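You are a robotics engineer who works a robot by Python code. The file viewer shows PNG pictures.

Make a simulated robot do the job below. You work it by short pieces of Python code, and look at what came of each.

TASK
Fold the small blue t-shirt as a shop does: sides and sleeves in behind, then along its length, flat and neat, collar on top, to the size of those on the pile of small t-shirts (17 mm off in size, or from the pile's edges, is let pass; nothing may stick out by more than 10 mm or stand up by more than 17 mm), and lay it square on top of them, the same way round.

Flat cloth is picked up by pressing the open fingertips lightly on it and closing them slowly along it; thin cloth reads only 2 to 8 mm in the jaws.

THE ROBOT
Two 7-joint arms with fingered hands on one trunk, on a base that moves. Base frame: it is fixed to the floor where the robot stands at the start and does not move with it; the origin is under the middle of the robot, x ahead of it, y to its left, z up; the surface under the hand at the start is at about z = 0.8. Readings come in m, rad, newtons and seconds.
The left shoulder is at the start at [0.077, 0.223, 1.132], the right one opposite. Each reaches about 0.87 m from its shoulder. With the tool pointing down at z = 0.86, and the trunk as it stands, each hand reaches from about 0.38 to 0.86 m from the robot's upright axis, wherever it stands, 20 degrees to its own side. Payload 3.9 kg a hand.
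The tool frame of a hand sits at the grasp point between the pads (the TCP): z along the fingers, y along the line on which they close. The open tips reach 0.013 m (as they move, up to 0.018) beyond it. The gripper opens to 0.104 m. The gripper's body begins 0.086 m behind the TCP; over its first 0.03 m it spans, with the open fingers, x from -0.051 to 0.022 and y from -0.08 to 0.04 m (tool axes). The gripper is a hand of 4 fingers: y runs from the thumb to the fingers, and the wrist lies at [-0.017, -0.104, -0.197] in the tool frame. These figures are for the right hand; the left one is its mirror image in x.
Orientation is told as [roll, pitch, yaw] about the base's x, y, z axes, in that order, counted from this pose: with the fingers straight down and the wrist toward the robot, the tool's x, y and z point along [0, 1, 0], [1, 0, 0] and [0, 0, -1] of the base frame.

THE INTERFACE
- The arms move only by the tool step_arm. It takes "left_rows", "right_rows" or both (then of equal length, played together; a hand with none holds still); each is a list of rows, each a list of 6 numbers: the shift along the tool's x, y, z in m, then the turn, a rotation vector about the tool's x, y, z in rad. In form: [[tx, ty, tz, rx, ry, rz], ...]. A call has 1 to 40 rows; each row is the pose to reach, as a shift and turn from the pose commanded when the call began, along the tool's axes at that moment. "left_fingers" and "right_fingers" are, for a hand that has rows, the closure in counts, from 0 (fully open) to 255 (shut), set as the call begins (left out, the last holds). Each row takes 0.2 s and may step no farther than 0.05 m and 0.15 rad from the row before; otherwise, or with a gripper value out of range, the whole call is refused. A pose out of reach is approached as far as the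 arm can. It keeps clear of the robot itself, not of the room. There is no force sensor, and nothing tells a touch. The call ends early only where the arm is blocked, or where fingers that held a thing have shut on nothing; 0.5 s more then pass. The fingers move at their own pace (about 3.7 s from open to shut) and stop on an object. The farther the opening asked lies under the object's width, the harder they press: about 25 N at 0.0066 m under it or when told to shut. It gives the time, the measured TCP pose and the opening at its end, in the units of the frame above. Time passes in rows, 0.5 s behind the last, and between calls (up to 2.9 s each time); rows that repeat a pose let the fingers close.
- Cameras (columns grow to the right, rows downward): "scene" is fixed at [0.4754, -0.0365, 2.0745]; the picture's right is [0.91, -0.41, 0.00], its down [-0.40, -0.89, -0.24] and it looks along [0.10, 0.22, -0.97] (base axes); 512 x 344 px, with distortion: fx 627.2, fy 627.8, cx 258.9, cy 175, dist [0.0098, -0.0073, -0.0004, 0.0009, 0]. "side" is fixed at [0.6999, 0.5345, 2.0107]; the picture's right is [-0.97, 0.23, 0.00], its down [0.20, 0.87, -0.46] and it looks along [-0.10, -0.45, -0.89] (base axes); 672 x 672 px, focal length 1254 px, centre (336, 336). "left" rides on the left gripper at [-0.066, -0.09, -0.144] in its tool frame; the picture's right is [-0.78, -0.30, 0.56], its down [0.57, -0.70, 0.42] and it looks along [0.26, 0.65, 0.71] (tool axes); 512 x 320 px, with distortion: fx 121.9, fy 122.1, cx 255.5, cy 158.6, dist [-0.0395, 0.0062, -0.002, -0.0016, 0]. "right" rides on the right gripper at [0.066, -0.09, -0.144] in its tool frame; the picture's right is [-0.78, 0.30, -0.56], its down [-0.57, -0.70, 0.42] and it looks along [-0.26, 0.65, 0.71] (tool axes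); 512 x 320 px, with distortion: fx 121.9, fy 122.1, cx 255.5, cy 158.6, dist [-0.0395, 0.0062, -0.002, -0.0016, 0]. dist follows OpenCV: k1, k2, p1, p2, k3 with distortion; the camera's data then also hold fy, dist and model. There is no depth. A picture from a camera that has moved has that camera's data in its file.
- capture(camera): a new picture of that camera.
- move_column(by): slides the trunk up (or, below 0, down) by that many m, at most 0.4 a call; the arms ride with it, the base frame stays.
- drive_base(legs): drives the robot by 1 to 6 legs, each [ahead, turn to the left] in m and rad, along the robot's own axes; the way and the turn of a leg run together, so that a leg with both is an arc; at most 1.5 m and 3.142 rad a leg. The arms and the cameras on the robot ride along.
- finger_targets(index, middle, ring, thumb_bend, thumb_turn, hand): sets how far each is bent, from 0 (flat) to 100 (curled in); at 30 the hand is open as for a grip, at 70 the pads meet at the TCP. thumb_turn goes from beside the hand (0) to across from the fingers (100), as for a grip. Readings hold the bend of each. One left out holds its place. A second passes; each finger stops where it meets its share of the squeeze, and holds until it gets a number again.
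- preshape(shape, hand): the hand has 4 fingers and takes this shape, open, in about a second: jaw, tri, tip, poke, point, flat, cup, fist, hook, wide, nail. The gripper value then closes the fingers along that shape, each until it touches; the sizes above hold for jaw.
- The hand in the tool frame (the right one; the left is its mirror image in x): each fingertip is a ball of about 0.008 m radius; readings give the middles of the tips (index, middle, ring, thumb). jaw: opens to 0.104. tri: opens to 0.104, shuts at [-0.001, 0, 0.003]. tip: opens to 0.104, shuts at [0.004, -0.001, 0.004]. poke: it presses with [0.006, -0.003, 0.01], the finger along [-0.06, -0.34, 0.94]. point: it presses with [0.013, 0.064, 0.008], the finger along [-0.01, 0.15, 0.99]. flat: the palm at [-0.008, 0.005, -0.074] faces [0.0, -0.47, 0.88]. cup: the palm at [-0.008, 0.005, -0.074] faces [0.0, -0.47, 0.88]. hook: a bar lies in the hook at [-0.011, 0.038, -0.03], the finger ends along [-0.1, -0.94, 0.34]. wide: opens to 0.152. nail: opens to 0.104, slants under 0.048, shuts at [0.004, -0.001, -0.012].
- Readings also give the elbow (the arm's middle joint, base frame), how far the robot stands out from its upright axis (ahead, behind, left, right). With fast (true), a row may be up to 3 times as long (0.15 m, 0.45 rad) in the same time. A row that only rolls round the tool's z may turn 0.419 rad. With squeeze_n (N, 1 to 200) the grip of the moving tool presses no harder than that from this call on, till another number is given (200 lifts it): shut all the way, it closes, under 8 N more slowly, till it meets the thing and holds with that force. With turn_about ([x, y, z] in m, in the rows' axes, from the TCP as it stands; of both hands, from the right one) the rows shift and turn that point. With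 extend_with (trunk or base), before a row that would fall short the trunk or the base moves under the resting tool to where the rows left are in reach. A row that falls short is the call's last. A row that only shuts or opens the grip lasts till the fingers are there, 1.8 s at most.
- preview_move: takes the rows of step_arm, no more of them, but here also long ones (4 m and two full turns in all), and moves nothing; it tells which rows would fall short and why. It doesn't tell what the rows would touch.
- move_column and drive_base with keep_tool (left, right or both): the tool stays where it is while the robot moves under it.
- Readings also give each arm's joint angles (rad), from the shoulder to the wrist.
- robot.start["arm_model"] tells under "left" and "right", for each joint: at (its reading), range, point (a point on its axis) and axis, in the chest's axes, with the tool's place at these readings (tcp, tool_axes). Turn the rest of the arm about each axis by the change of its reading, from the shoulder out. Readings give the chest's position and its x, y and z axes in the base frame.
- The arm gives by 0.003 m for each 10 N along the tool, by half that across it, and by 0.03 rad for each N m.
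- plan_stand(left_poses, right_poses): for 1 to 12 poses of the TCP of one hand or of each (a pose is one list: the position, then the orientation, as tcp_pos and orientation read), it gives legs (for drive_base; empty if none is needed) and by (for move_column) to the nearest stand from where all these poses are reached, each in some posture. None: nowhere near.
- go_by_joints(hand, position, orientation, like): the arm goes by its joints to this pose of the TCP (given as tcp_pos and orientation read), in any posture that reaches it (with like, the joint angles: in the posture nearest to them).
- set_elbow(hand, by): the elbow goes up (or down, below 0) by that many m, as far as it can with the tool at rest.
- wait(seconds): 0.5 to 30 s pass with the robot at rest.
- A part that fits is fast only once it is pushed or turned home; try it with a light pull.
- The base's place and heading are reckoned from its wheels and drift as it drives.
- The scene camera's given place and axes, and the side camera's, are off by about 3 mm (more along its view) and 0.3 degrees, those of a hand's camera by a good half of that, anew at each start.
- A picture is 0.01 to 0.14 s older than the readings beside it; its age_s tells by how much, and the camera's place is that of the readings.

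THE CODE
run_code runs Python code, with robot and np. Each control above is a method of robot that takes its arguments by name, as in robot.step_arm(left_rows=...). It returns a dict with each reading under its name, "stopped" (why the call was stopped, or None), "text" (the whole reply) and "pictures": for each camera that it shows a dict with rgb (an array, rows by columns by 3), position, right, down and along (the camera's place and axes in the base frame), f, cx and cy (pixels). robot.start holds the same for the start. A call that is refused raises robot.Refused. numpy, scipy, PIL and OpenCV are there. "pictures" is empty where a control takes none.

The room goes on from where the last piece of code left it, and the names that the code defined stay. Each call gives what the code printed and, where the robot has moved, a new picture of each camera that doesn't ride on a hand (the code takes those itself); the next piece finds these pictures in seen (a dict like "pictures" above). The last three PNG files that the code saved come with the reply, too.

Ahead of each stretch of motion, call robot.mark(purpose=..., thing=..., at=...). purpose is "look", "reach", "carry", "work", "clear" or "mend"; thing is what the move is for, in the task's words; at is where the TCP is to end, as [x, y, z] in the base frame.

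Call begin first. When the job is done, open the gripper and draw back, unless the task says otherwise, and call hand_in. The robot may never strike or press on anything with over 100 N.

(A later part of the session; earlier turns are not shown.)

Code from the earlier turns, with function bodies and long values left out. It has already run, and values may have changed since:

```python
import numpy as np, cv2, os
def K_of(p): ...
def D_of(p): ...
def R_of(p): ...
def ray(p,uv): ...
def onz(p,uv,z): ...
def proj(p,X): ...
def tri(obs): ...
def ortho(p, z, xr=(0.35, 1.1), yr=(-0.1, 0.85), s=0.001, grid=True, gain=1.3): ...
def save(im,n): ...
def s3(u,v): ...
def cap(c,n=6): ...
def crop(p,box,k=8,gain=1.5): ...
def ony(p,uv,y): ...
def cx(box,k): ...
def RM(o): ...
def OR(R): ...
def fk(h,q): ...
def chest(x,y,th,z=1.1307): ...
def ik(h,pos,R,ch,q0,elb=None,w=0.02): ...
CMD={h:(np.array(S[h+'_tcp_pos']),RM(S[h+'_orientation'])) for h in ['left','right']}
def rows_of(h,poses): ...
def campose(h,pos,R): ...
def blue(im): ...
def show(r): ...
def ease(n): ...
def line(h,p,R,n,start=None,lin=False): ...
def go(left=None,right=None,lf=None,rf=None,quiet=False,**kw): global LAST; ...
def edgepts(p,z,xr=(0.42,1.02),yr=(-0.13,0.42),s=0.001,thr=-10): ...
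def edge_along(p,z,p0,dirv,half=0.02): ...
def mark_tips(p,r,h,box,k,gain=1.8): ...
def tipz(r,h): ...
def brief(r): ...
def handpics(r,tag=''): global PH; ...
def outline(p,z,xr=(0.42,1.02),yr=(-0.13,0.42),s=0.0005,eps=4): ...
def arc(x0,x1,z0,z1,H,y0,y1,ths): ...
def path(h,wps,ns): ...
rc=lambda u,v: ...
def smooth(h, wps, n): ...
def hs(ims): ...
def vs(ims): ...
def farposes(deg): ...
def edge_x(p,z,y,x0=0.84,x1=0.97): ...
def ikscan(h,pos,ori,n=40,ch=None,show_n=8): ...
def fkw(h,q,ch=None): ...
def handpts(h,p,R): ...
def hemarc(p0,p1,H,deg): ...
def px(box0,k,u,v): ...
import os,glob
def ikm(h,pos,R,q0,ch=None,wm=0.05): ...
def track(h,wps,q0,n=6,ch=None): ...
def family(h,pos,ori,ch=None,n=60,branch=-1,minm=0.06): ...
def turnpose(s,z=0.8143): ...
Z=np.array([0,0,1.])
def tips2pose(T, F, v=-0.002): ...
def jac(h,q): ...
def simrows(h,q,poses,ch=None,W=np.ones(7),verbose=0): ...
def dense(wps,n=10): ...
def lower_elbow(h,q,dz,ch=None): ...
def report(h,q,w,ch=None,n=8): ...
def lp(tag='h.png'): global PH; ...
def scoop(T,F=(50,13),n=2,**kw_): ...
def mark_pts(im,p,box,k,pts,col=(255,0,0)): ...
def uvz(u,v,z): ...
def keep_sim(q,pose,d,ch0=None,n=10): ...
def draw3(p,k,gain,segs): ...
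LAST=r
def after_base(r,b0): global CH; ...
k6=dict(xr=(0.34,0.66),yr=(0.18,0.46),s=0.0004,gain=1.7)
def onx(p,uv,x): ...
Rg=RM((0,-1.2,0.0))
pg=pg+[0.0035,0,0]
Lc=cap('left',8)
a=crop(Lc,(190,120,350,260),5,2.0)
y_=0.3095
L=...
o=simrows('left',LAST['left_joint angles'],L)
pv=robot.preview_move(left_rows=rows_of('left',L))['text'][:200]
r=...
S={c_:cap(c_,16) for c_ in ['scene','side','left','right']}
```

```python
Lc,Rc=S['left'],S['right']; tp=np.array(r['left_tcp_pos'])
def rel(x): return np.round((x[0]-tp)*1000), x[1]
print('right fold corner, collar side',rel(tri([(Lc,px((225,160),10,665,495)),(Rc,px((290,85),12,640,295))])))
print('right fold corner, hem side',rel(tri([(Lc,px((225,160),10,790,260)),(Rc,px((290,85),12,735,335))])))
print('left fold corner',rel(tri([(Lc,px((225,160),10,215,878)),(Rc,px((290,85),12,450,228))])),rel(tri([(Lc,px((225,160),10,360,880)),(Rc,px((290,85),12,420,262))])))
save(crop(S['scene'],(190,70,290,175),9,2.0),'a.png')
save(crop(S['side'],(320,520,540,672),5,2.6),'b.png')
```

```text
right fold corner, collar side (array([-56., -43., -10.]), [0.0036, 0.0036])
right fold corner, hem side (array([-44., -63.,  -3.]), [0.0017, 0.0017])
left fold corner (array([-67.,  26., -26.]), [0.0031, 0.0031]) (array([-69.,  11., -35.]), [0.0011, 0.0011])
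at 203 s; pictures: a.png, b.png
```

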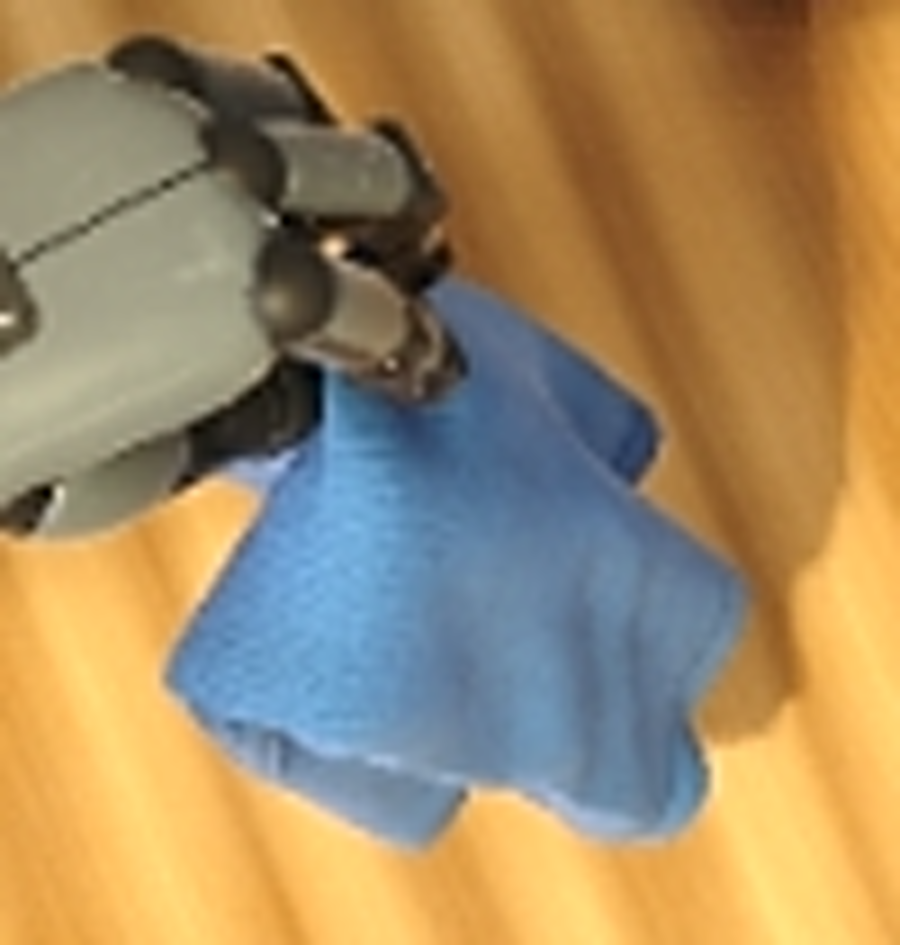

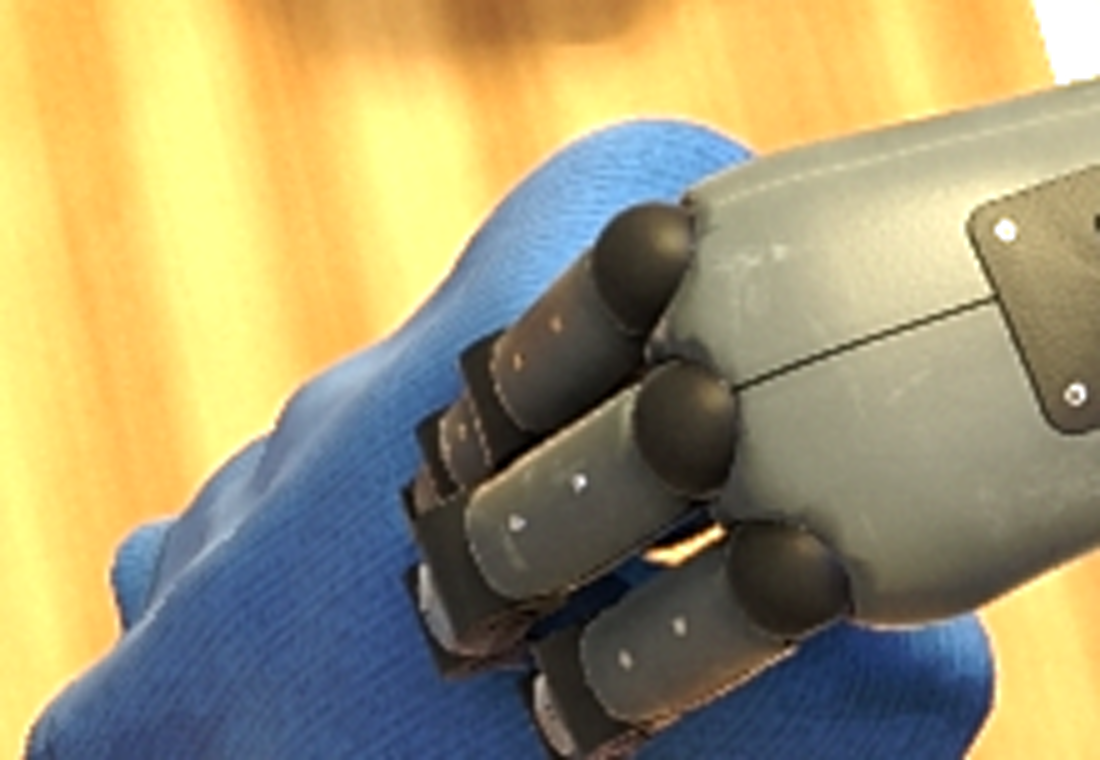

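```python
q_now=np.array(LAST['left_joint angles']); CH=(np.array(LAST['chest position']),np.array(LAST['chest axes']).T)
for dz in (0.10,0.18):
    ch=(CH[0]+[0.238,0,dz],CH[1]); print('dz',dz)
    w=[((0.585+0.238,0.32,1.06+dz),(0,-0.55,0.12)),((0.78,0.43,1.13),(0,-0.25,0.15)),((0.735,0.535,1.07),(0,0.1,0.17)),((0.755,0.54,1.0),(0,0.1,0.17)),((0.81,0.55,0.95),(0,0.1,0.17)),((0.86,0.558,0.90),(0,0.1,0.17))]
    report('left',q_now,w,ch)
for dz in (-0.08,0,0.05,0.1):
    ch=(CH[0]+[0.238,0,dz],CH[1]); s=''
    for pitch in (-0.2,0,0.2,0.4,0.6):
        q,e,er,pts=ikm('left',(0.905,0.567,0.86),RM((0,pitch,0.17)),np.array([0.95,0.69,-0.21,0.68,0.68,-1.13,0.01]),ch); s+=' | %.1f e%.0f q4 %.2f q6 %.2f'%(pitch,e*1000,q[3],q[5])
    print(dz,s)
import shutil; print(shutil.which('gcc'),shutil.which('cc'),os.cpu_count())
```

```text
dz 0.1
   ((0.78, 0.43, 1.13), (0, -0.25, 0.15)) [ 0.47  0.42  0.17  2.09  0.25 -1.69  0.25] elb [0.421 0.41  1.015] maxy 0.410
   ((0.735, 0.535, 1.07), (0, 0.1, 0.17)) [ 0.45  0.55  0.35  1.85  0.45 -1.88  0.08] elb [0.413 0.45  1.033] maxy 0.450
   ((0.755, 0.54, 1.0), (0, 0.1, 0.17)) [ 0.38  0.5   0.31  1.76  0.41 -1.69  0.05] elb [0.395 0.44  1.014] maxy 0.448
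   ((0.81, 0.55, 0.95), (0, 0.1, 0.17)) [ 0.47  0.51  0.24  1.46  0.39 -1.49  0.03] elb [0.42  0.435 1.028] maxy 0.439
   ((0.86, 0.558, 0.9), (0, 0.1, 0.17)) [ 0.61  0.52  0.16  1.11  0.39 -1.26 -0.01] elb [0.455 0.427 1.052] maxy 0.434
dz 0.18
   ((0.78, 0.43, 1.13), (0, -0.25, 0.15)) [ 0.27  0.38  0.11  2.08  0.2  -1.48  0.26] elb [0.369 0.405 1.064] maxy 0.405
   ((0.735, 0.535, 1.07), (0, 0.1, 0.17)) [ 0.29  0.52  0.3   1.84  0.45 -1.68  0.1 ] elb [0.369 0.447 1.086] maxy 0.447
   ((0.755, 0.54, 1.0), (0, 0.1, 0.17)) [ 0.25  0.48  0.24  1.69  0.41 -1.49  0.06] elb [0.362 0.437 1.076] maxy 0.446
   ((0.81, 0.55, 0.95), (0, 0.1, 0.17)) [ 0.4   0.49  0.17  1.35  0.4  -1.29  0.03] elb [0.402 0.432 1.094] maxy 0.436
   ((0.86, 0.558, 0.9), (0, 0.1, 0.17)) [ 0.6   0.5   0.09  0.91  0.42 -1.05 -0.03] elb [0.454 0.421 1.127] maxy 0.431
-0.08  | -0.2 e0 q4 1.32 q6 -1.14 | 0.0 e0 q4 1.10 q6 -1.29 | 0.2 e0 q4 0.72 q6 -1.38 | 0.4 e17 q4 0.36 q6 -1.31 | 0.6 e47 q4 0.36 q6 -1.45
0  | -0.2 e0 q4 1.24 q6 -0.98 | 0.0 e0 q4 1.04 q6 -1.14 | 0.2 e0 q4 0.65 q6 -1.23 | 0.4 e19 q4 0.36 q6 -1.18 | 0.6 e49 q4 0.36 q6 -1.32
0.05  | -0.2 e0 q4 1.16 q6 -0.86 | 0.0 e0 q4 0.96 q6 -1.03 | 0.2 e0 q4 0.50 q6 -1.08 | 0.4 e24 q4 0.36 q6 -1.09 | 0.6 e53 q4 0.36 q6 -1.24
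0.1  | -0.2 e0 q4 1.04 q6 -0.74 | 0.0 e0 q4 0.82 q6 -0.90 | 0.2 e5 q4 0.36 q6 -0.84 | 0.4 e32 q4 0.36 q6 -1.01 | 0.6 e61 q4 0.36 q6 -1.16
None None 2
at 203 s; pictures: none, as the robot has not moved
```

```python
def ride(r,c0):
    global CH,LAST
    c1=np.array(r['chest position']); d=c1-c0
    for h in CMD: CMD[h]=(CMD[h][0]+d,CMD[h][1])
    CH=(c1,np.array(r['chest axes']).T); LAST=r
robot.mark(purpose='carry',thing='small blue t-shirt',at=[0.735,0.535,1.09])
c0=np.array(LAST['chest position'])
r=robot.move_column(by=0.09); print(r['stopped']); ride(r,c0); c0=np.array(r['chest position'])
r=robot.drive_base(legs=[[0.238,0.0]]); print(r['stopped'],r['robot x, y, heading']); ride(r,c0); show(r); brief(r); print(r['left_joint angles'])
S={c_:cap(c_,10) for c_ in ['scene','left','right']}
save(vs([crop(S['left'],(0,0,512,320),2.5,1.6),crop(S['right'],(0,0,512,320),2.5,1.8)]),'a.png')
```

```text
None
None [0.1877, 0.0779, 0.003]
left tcp [0.8182 0.3187 1.1535] err mm [-1.2 -1.   3.6] ori [-0.003, -0.555, 0.117] open 0.0 bend [67.0, 69.0, 72.0, 70.0, 100.0] elbow [0.422, 0.3729, 0.991]
right tcp [0.6666 0.0495 1.0011] err mm [ 0.2 -0.2  1.2] ori [-0.004, -0.152, 1.597] open 0.0227 bend [61.0, 61.0, 61.0, 61.0, 100.0] elbow [0.479, -0.3491, 1.2361]
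stopped None t 207.0 chest [0.1851, 0.0781, 1.2229] out [0.66, 0.24, 0.36, 0.5]
l cmd [0.8194 0.3197 1.1499] err [-1.2 -1.   3.6] ori [-0.003, -0.555, 0.117] op 0.0 tips y,z [[8.0, 7.6, 0.7, -7.6], [4.4, 5.6, 0.5, 4.9]]
r cmd [0.6664 0.0497 0.9999] err [ 0.2 -0.2  1.2] ori [-0.004, -0.152, 1.597] op 0.0227 tips y,z [[18.7, 19.1, 19.6, -20.5], [4.4, 3.9, -0.4, 2.8]]
[0.466, 0.309, -0.117, 2.124, -0.065, -1.408, 0.428]
at 210 s; pictures: scene, side, a.png
```

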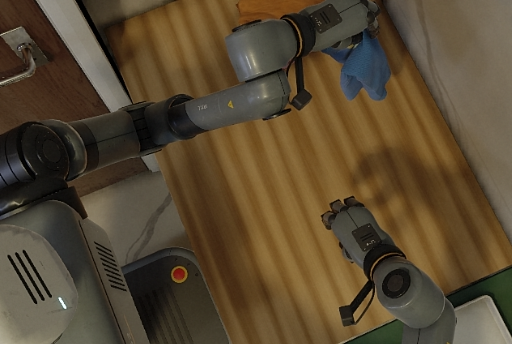

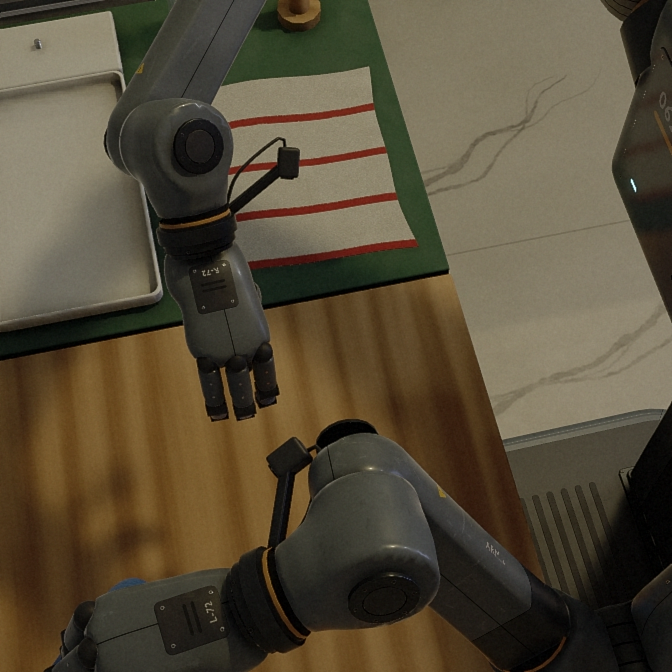

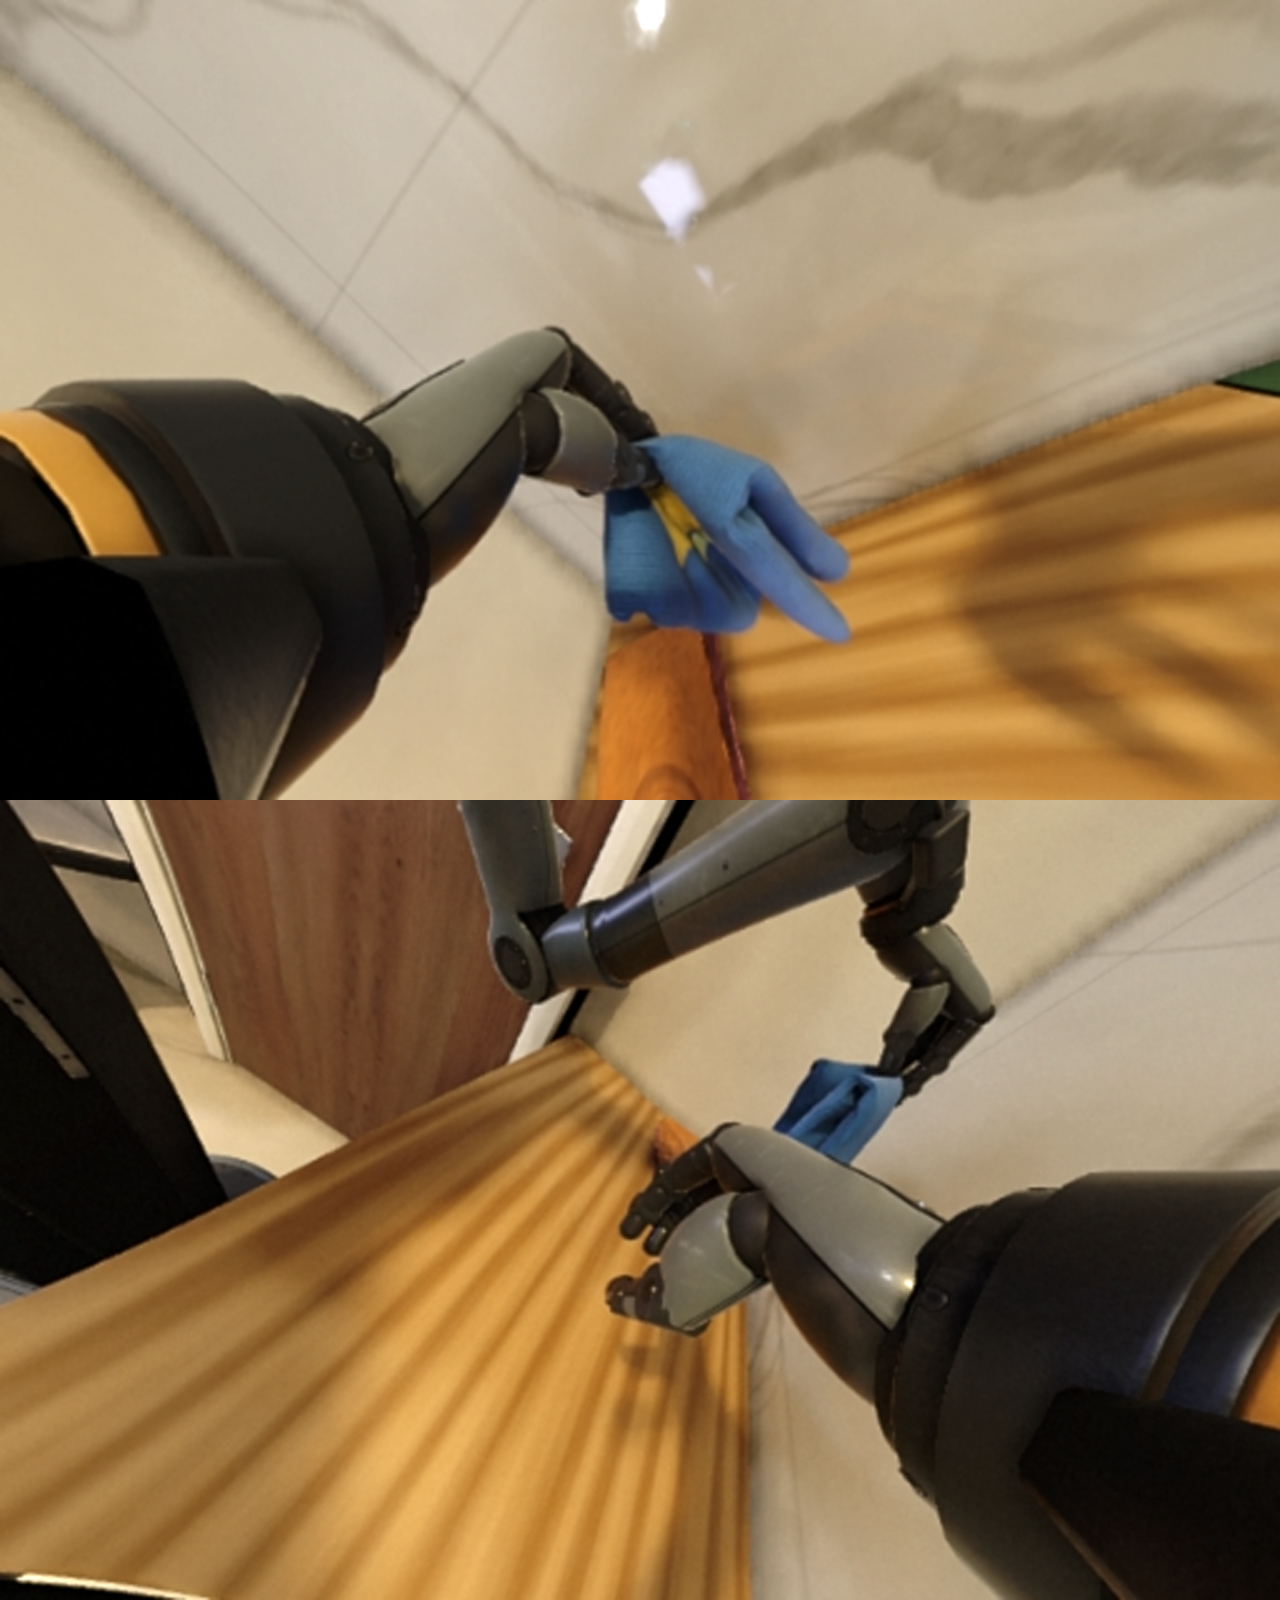

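```python
L=smooth('left',[((0.795,0.42,1.125),RM((0,-0.28,0.14)),6),((0.752,0.538,1.08),RM((0,0.06,0.17)),14)],14)
L=line('left',(0.752,0.538,1.08),RM((0,0.06,0.17)),14)
o=simrows('left',LAST['left_joint angles'],L); print('q6',[round(float(q[5]),2) for q,_ in o]); print(np.round(o[-1][0],2),o[-1][1],max(e[1] for _,e in o))
pv=robot.preview_move(left_rows=rows_of('left',L))['text'][:200]; print(pv)
if pv.startswith('every') and max(e[1] for _,e in o)<0.46:
    r=go(L); brief(r); print(r['left_joint angles'])
    S={c_:cap(c_,12) for c_ in ['scene','left','right']}
    save(crop(S['left'],(170,100,390,300),6,1.8),'a.png')
    save(hs([crop(S['right'],(230,50,370,170),7,2.0),crop(S['scene'],(220,0,380,120),7,2.0)]),'b.png')
```

```text
q6 [-1.43, -1.46, -1.5, -1.54, -1.58, -1.63, -1.67, -1.71, -1.74, -1.78, -1.8, -1.82, -1.84, -1.85]
[ 0.51  0.58  0.34  1.8   0.46 -1.85  0.09] [0.4238 0.4536 1.0367] 0.4536445085728762
every row is in reach
left fingertips at the last pose, as now bent (base frame): [[0.763, 0.531, 1.076], [0.759, 0.549, 1.076], [0.749, 0.566, 1.082], [0.745, 0.537, 1.077]]
left tcp [0.7539 0.5375 1.082 ] err mm [ 1.9 -0.5  2. ] ori [0.002, 0.054, 0.162] open 0.0 bend [67.0, 70.0, 72.0, 70.0, 100.0] elbow [0.426, 0.453, 1.037]
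right tcp [0.6685 0.0495 1.0001] err mm [ 2.1 -0.2  0.2] ori [-0.002, -0.152, 1.597] open 0.0227 bend [61.0, 61.0, 61.0, 61.0, 100.0] elbow [0.479, -0.3491, 1.2361]
stopped None t 213.6 chest [0.1868, 0.0783, 1.2231] out [0.62, 0.24, 0.51, 0.5]
l cmd [0.752 0.538 1.08 ] err [ 1.9 -0.5  2. ] ori [0.002, 0.054, 0.162] op 0.0 tips y,z [[7.0, 7.6, 0.7, -7.6], [5.6, 5.6, 0.5, 4.9]]
r cmd [0.6664 0.0497 0.9999] err [ 2.1 -0.2  0.2] ori [-0.002, -0.152, 1.597] op 0.0227 tips y,z [[18.7, 19.1, 19.6, -20.5], [4.4, 3.9, -0.4, 2.8]]
[0.515, 0.581, 0.34, 1.806, 0.461, -1.854, 0.084]
at 215 s; pictures: scene, side, a.png
```

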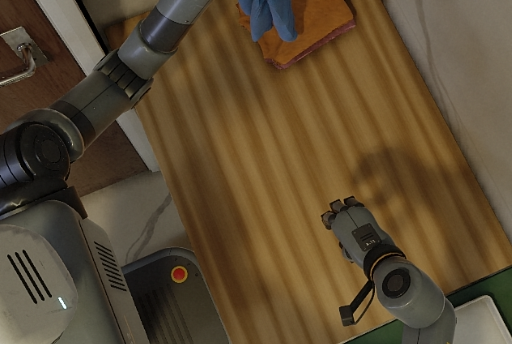

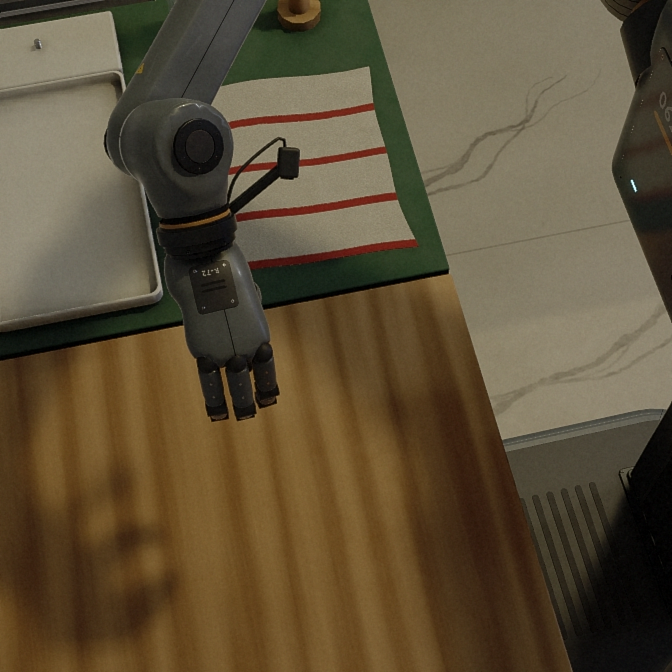

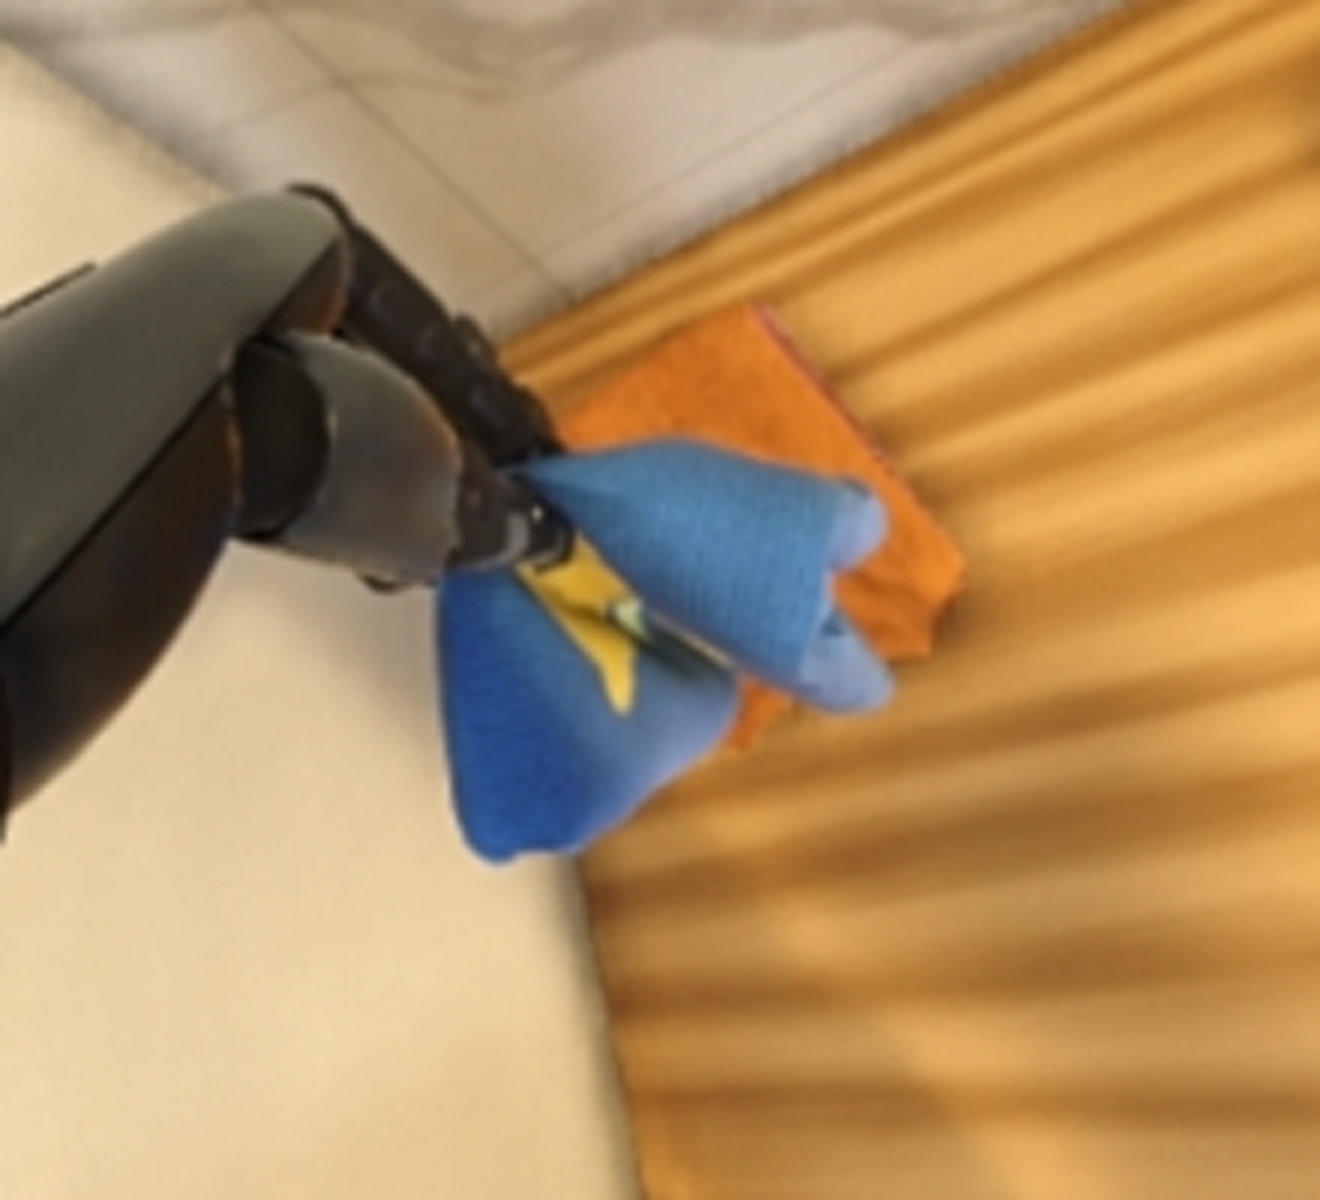

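```python
save(crop(S['right'],(250,55,370,155),11,2.0),'a.png')
save(crop(S['scene'],(225,0,365,80),12,2.0),'b.png')
```

```text
at 215 s; pictures: a.png, b.png
```

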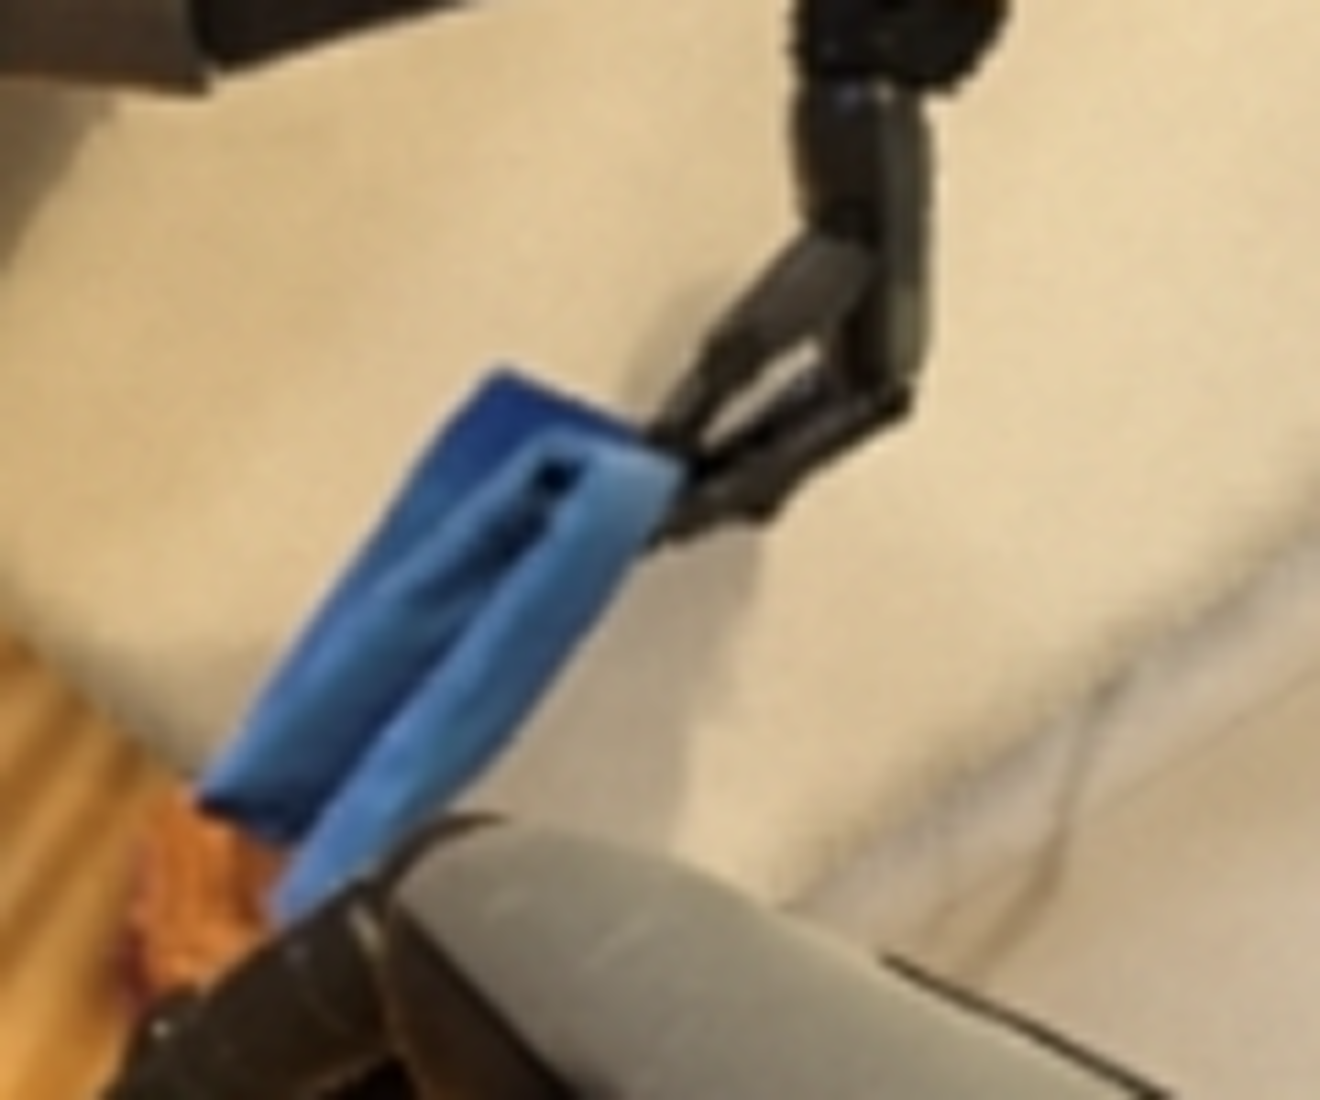

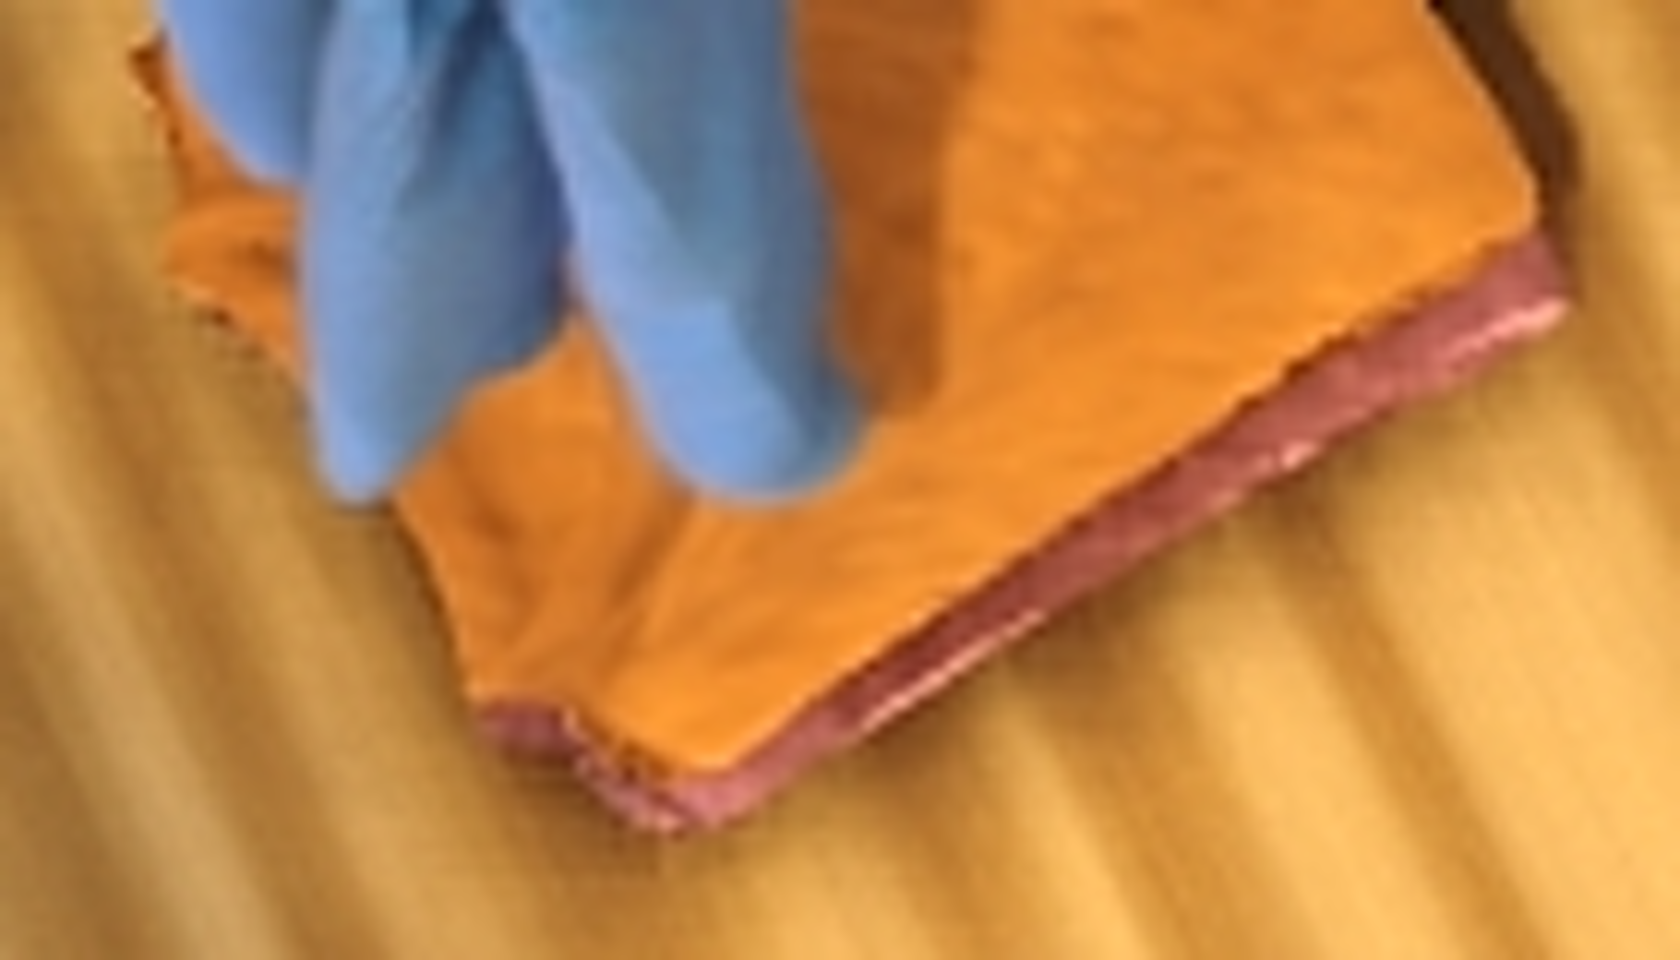

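```python
Lc,Rc,Sc=S['left'],S['right'],S['scene']; tp=np.array(r['left_tcp_pos'])
PU=np.array([np.cos(0.17),np.sin(0.17),0]); PV=np.array([-np.sin(0.17),np.cos(0.17),0])
def rel(x): d=x[0]-tp; return np.round(x[0],3), np.round(np.array([d@PU,d@PV,d[2]])*1000), x[1]
l=lambda u,v:(Lc,px((170,100),6,u,v)); s_=lambda u,v:(Sc,px((225,0),12,u,v)); r_=lambda u,v:(Rc,px((250,55),11,u,v))
print('collar R shoulder',rel(tri([l(878,698),s_(355,495)])),rel(tri([l(878,698),r_(205,800)])))
print('hem R corner',rel(tri([l(878,520),s_(760,495)])),rel(tri([l(878,520),r_(285,915)])))
print('collar L shoulder',rel(tri([l(735,710),s_(260,175)])))
print('fold R',rel(tri([l(828,570),r_(560,435)])))
print('fold L',rel(tri([l(490,858),r_(505,370)])))
kp=dict(xr=(0.66,1.0),yr=(0.40,0.70),s=0.0005,gain=1.8)
save(hs([ortho(Lc,0.826,**kp),ortho(Sc,0.826,**kp)]),'a.png')
```

```text
collar R shoulder (array([0.704, 0.504, 0.873]), array([ -55.,  -24., -209.]), [0.0014, 0.0014]) (array([0.706, 0.503, 0.882]), array([ -53.,  -26., -200.]), [0.0041, 0.0041])
hem R corner (array([0.769, 0.474, 0.876]), array([   4.,  -65., -206.]), [0.0003, 0.0003]) (array([0.768, 0.474, 0.879]), array([   3.,  -65., -203.]), [0.0008, 0.0008])
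collar L shoulder (array([0.713, 0.562, 0.881]), array([ -36.,   31., -201.]), [0.0, 0.0])
fold R (array([0.71 , 0.478, 1.082]), array([-54., -51.,   0.]), [0.0039, 0.0039])
fold L (array([0.685, 0.566, 1.076]), array([-63.,  40.,  -6.]), [0.0032, 0.0032])
at 215 s; pictures: a.png
```

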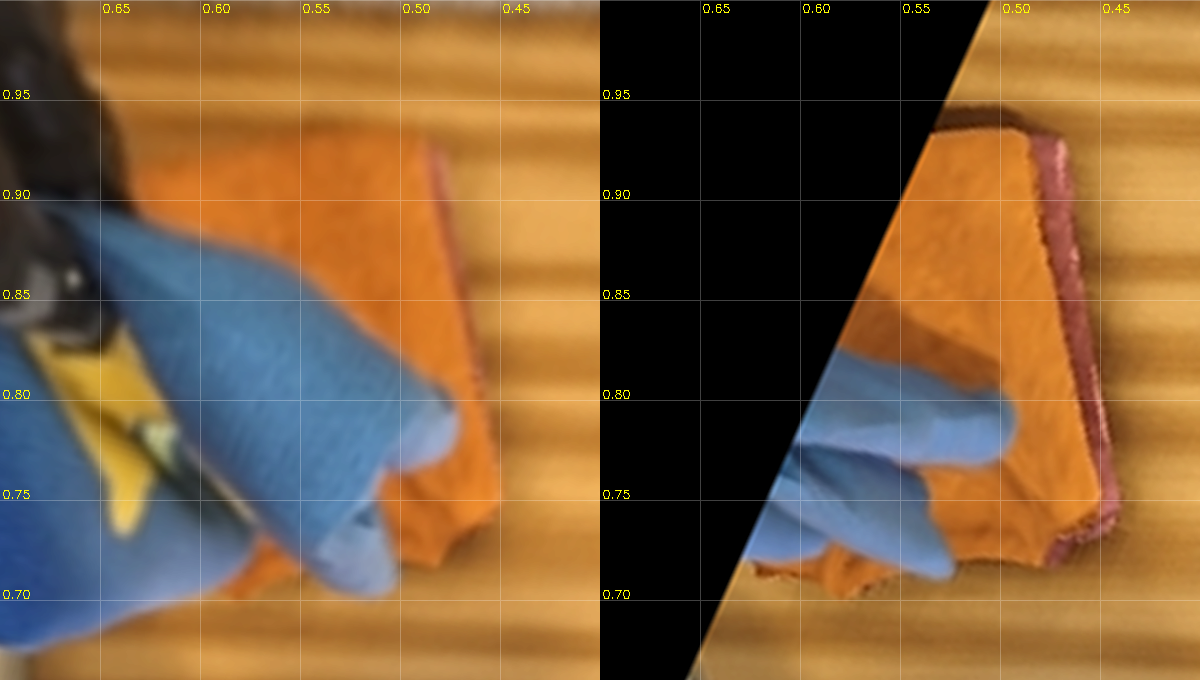

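```python
def onv(p,uv,p0,n):
    o,d=ray(p,uv); return o+d*((p0-o)@n)/(d@n)
for uv in [(690,470),(640,555),(590,625),(540,695),(490,760),(445,808)]:
    X=onv(Rc,px((250,55),11,*uv),tp,PV); d=X-tp; print(uv,np.round(np.array([d@PU,d@PV,d[2]])*1000))
for uv in [(565,300),(520,350),(480,375)]:
    for z in (0.875,0.89):
        X=onz(Sc,px((225,0),12,*uv),z); d=X-tp; print('collar bottom edge',uv,np.round(np.array([d@PU,d@PV,d[2]])*1000))
for uv,z in [((865,420),0.877),((830,300),0.89),((800,50),0.90)]:
    X=onz(Sc,px((225,0),12,*uv),z); d=X-tp; print('hem',uv,np.round(np.array([d@PU,d@PV,d[2]])*1000))
import scipy; print(scipy.__version__)
try:
    import numba; print('numba')
except Exception as e: print(e)
```

```text
(690, 470) [10.  0. 18.]
(640, 555) [ 22.  -0. -14.]
(590, 625) [ 30.  -0. -45.]
(540, 695) [ 39.   0. -79.]
(490, 760) [  46.    0. -114.]
(445, 808) [  49.    0. -143.]
collar bottom edge (565, 300) [  -3.  -16. -207.]
collar bottom edge (565, 300) [  -8.  -22. -192.]
collar bottom edge (520, 350) [ -15.  -19. -207.]
collar bottom edge (520, 350) [ -19.  -25. -192.]
collar bottom edge (480, 375) [ -23.  -19. -207.]
collar bottom edge (480, 375) [ -28.  -25. -192.]
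hem (865, 420) [  27.  -64. -205.]
hem (830, 300) [  30.  -47. -192.]
hem (800, 50) [  49.  -10. -182.]
1.16.1
No module named 'numba'
at 215 s; pictures: none, as the robot has not moved
```

```python
TP=0.185
PU=np.array([np.cos(TP),np.sin(TP),0]); PV=np.array([-np.sin(TP),np.cos(TP),0])
Cp=np.array([0.7225,0.5295,0.828])
def arcp(deg,rad,pitch,v=0.0): 
    a=np.radians(deg); return (Cp+PU*rad*np.sin(a)+Z*rad*np.cos(a)+PV*v, RM((0,pitch,TP)))
ARC=[(-15,0.197,-0.08),(0,0.195,0.10),(15,0.193,0.25),(30,0.190,0.36),(45,0.188,0.33),(60,0.186,0.22),(72,0.186,0.15),(80,0.188,0.12)]
q=np.array(LAST['left_joint angles'])
w=[(tuple(CMD['left'][0]),(0,0.06,0.17)),((0.675,0.521,1.065),(0,-0.08,TP))]+[(tuple(np.round(arcp(*a)[0],3).tolist()),(0,a[2],TP)) for a in ARC]
report('left',q,w)
print(robot.preview_move(left_rows=rows_of('left',[(np.array(p),RM(o)) for p,o in w[1:]]))['text'][:300])
```

```text
((0.675, 0.521, 1.065), (0, -0.08, 0.185)) [ 0.23  0.43  0.45  2.21  0.43 -1.83  0.08] elb [0.352 0.43  0.98 ] maxy 0.451
   ((0.672, 0.52, 1.018), (0, -0.08, 0.185)) [ 0.13  0.36  0.43  2.21  0.38 -1.71  0.05] elb [0.32  0.414 0.963] maxy 0.428
   ((0.722, 0.53, 1.023), (0, 0.1, 0.185)) [ 0.36  0.5   0.35  1.9   0.41 -1.82  0.09] elb [0.387 0.439 1.001] maxy 0.439
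   ((0.772, 0.539, 1.014), (0, 0.25, 0.185)) [ 0.57  0.58  0.25  1.55  0.43 -1.82  0.08] elb [0.438 0.447 1.044] maxy 0.447
   ((0.816, 0.547, 0.993), (0, 0.36, 0.185)) [ 0.77  0.62  0.13  1.16  0.45 -1.74  0.05] elb [0.48  0.442 1.088] maxy 0.447
   ((0.853, 0.554, 0.961), (0, 0.33, 0.185)) [ 0.87  0.61  0.07  0.89  0.45 -1.54  0.01] elb [0.499 0.432 1.11 ] maxy 0.441
   ((0.881, 0.559, 0.921), (0, 0.22, 0.185)) [ 0.86  0.59  0.05  0.79  0.45 -1.31 -0.01] elb [0.5   0.425 1.105] maxy 0.431
   ((0.896, 0.562, 0.885), (0, 0.15, 0.185)) [ 0.87  0.56  0.03  0.68  0.46 -1.14 -0.03] elb [0.502 0.419 1.102] maxy 0.425
   ((0.904, 0.564, 0.861), (0, 0.12, 0.185)) [ 0.91  0.55  0.    0.53  0.48 -1.01 -0.07] elb [0.51  0.412 1.111] maxy 0.418
every row is in reach
left fingertips at the last pose, as now bent (base frame): [[0.914, 0.556, 0.857], [0.911, 0.574, 0.857], [0.902, 0.59, 0.863], [0.898, 0.561, 0.859]]
at 215 s; pictures: scene, side
```

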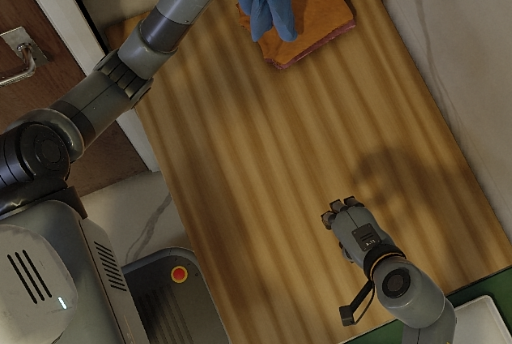

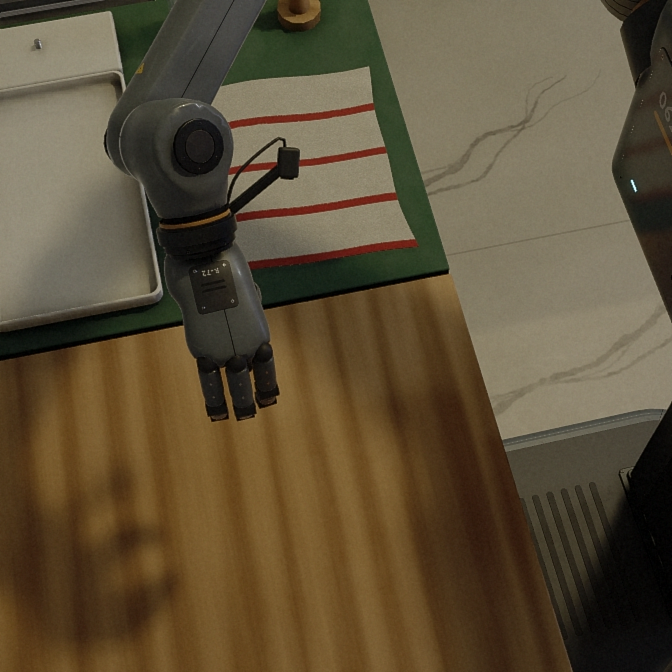

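```python
L=smooth('left',[((0.70,0.526,1.068),RM((0,-0.03,0.18)),4),((0.672,0.520,1.045),RM((0,-0.08,TP)),7),((0.670,0.5195,1.02),RM((0,-0.08,TP)),10)],10)
robot.mark(purpose='carry',thing='small blue t-shirt (lay it on the pile)',at=[0.904,0.564,0.861])
r=go(L); brief(r)
def pilepics():
    global S
    S={c_:cap(c_,10) for c_ in ['scene','left','right']}
    save(crop(S['scene'],(185,0,365,110),9,2.0),'a.png')
    save(hs([crop(S['left'],(190,110,380,290),5,1.8),crop(S['right'],(230,70,340,170),9,2.0)]),'b.png')
pilepics()
```

```text
left tcp [0.6719 0.5181 1.0211] err mm [ 1.9 -1.4  1.1] ori [-0.004, -0.08, 0.178] open 0.0 bend [67.0, 70.0, 72.0, 70.0, 100.0] elbow [0.3231, 0.4149, 0.9632]
right tcp [0.6685 0.0495 1.0002] err mm [ 2.1 -0.2  0.3] ori [-0.002, -0.152, 1.597] open 0.0227 bend [61.0, 61.0, 61.0, 61.0, 100.0] elbow [0.479, -0.3491, 1.2361]
stopped None t 217.7 chest [0.1867, 0.0783, 1.2231] out [0.58, 0.24, 0.49, 0.5]
l cmd [0.67   0.5195 1.02  ] err [ 1.9 -1.4  1.1] ori [-0.004, -0.08, 0.178] op 0.0 tips y,z [[7.0, 7.6, 0.7, -7.6], [5.6, 5.6, 0.5, 4.9]]
r cmd [0.6664 0.0497 0.9999] err [ 2.1 -0.2  0.3] ori [-0.002, -0.152, 1.597] op 0.0227 tips y,z [[18.7, 19.1, 19.6, -20.5], [4.4, 3.9, -0.4, 2.8]]
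at 218 s; pictures: scene, side, a.png, b.png
```

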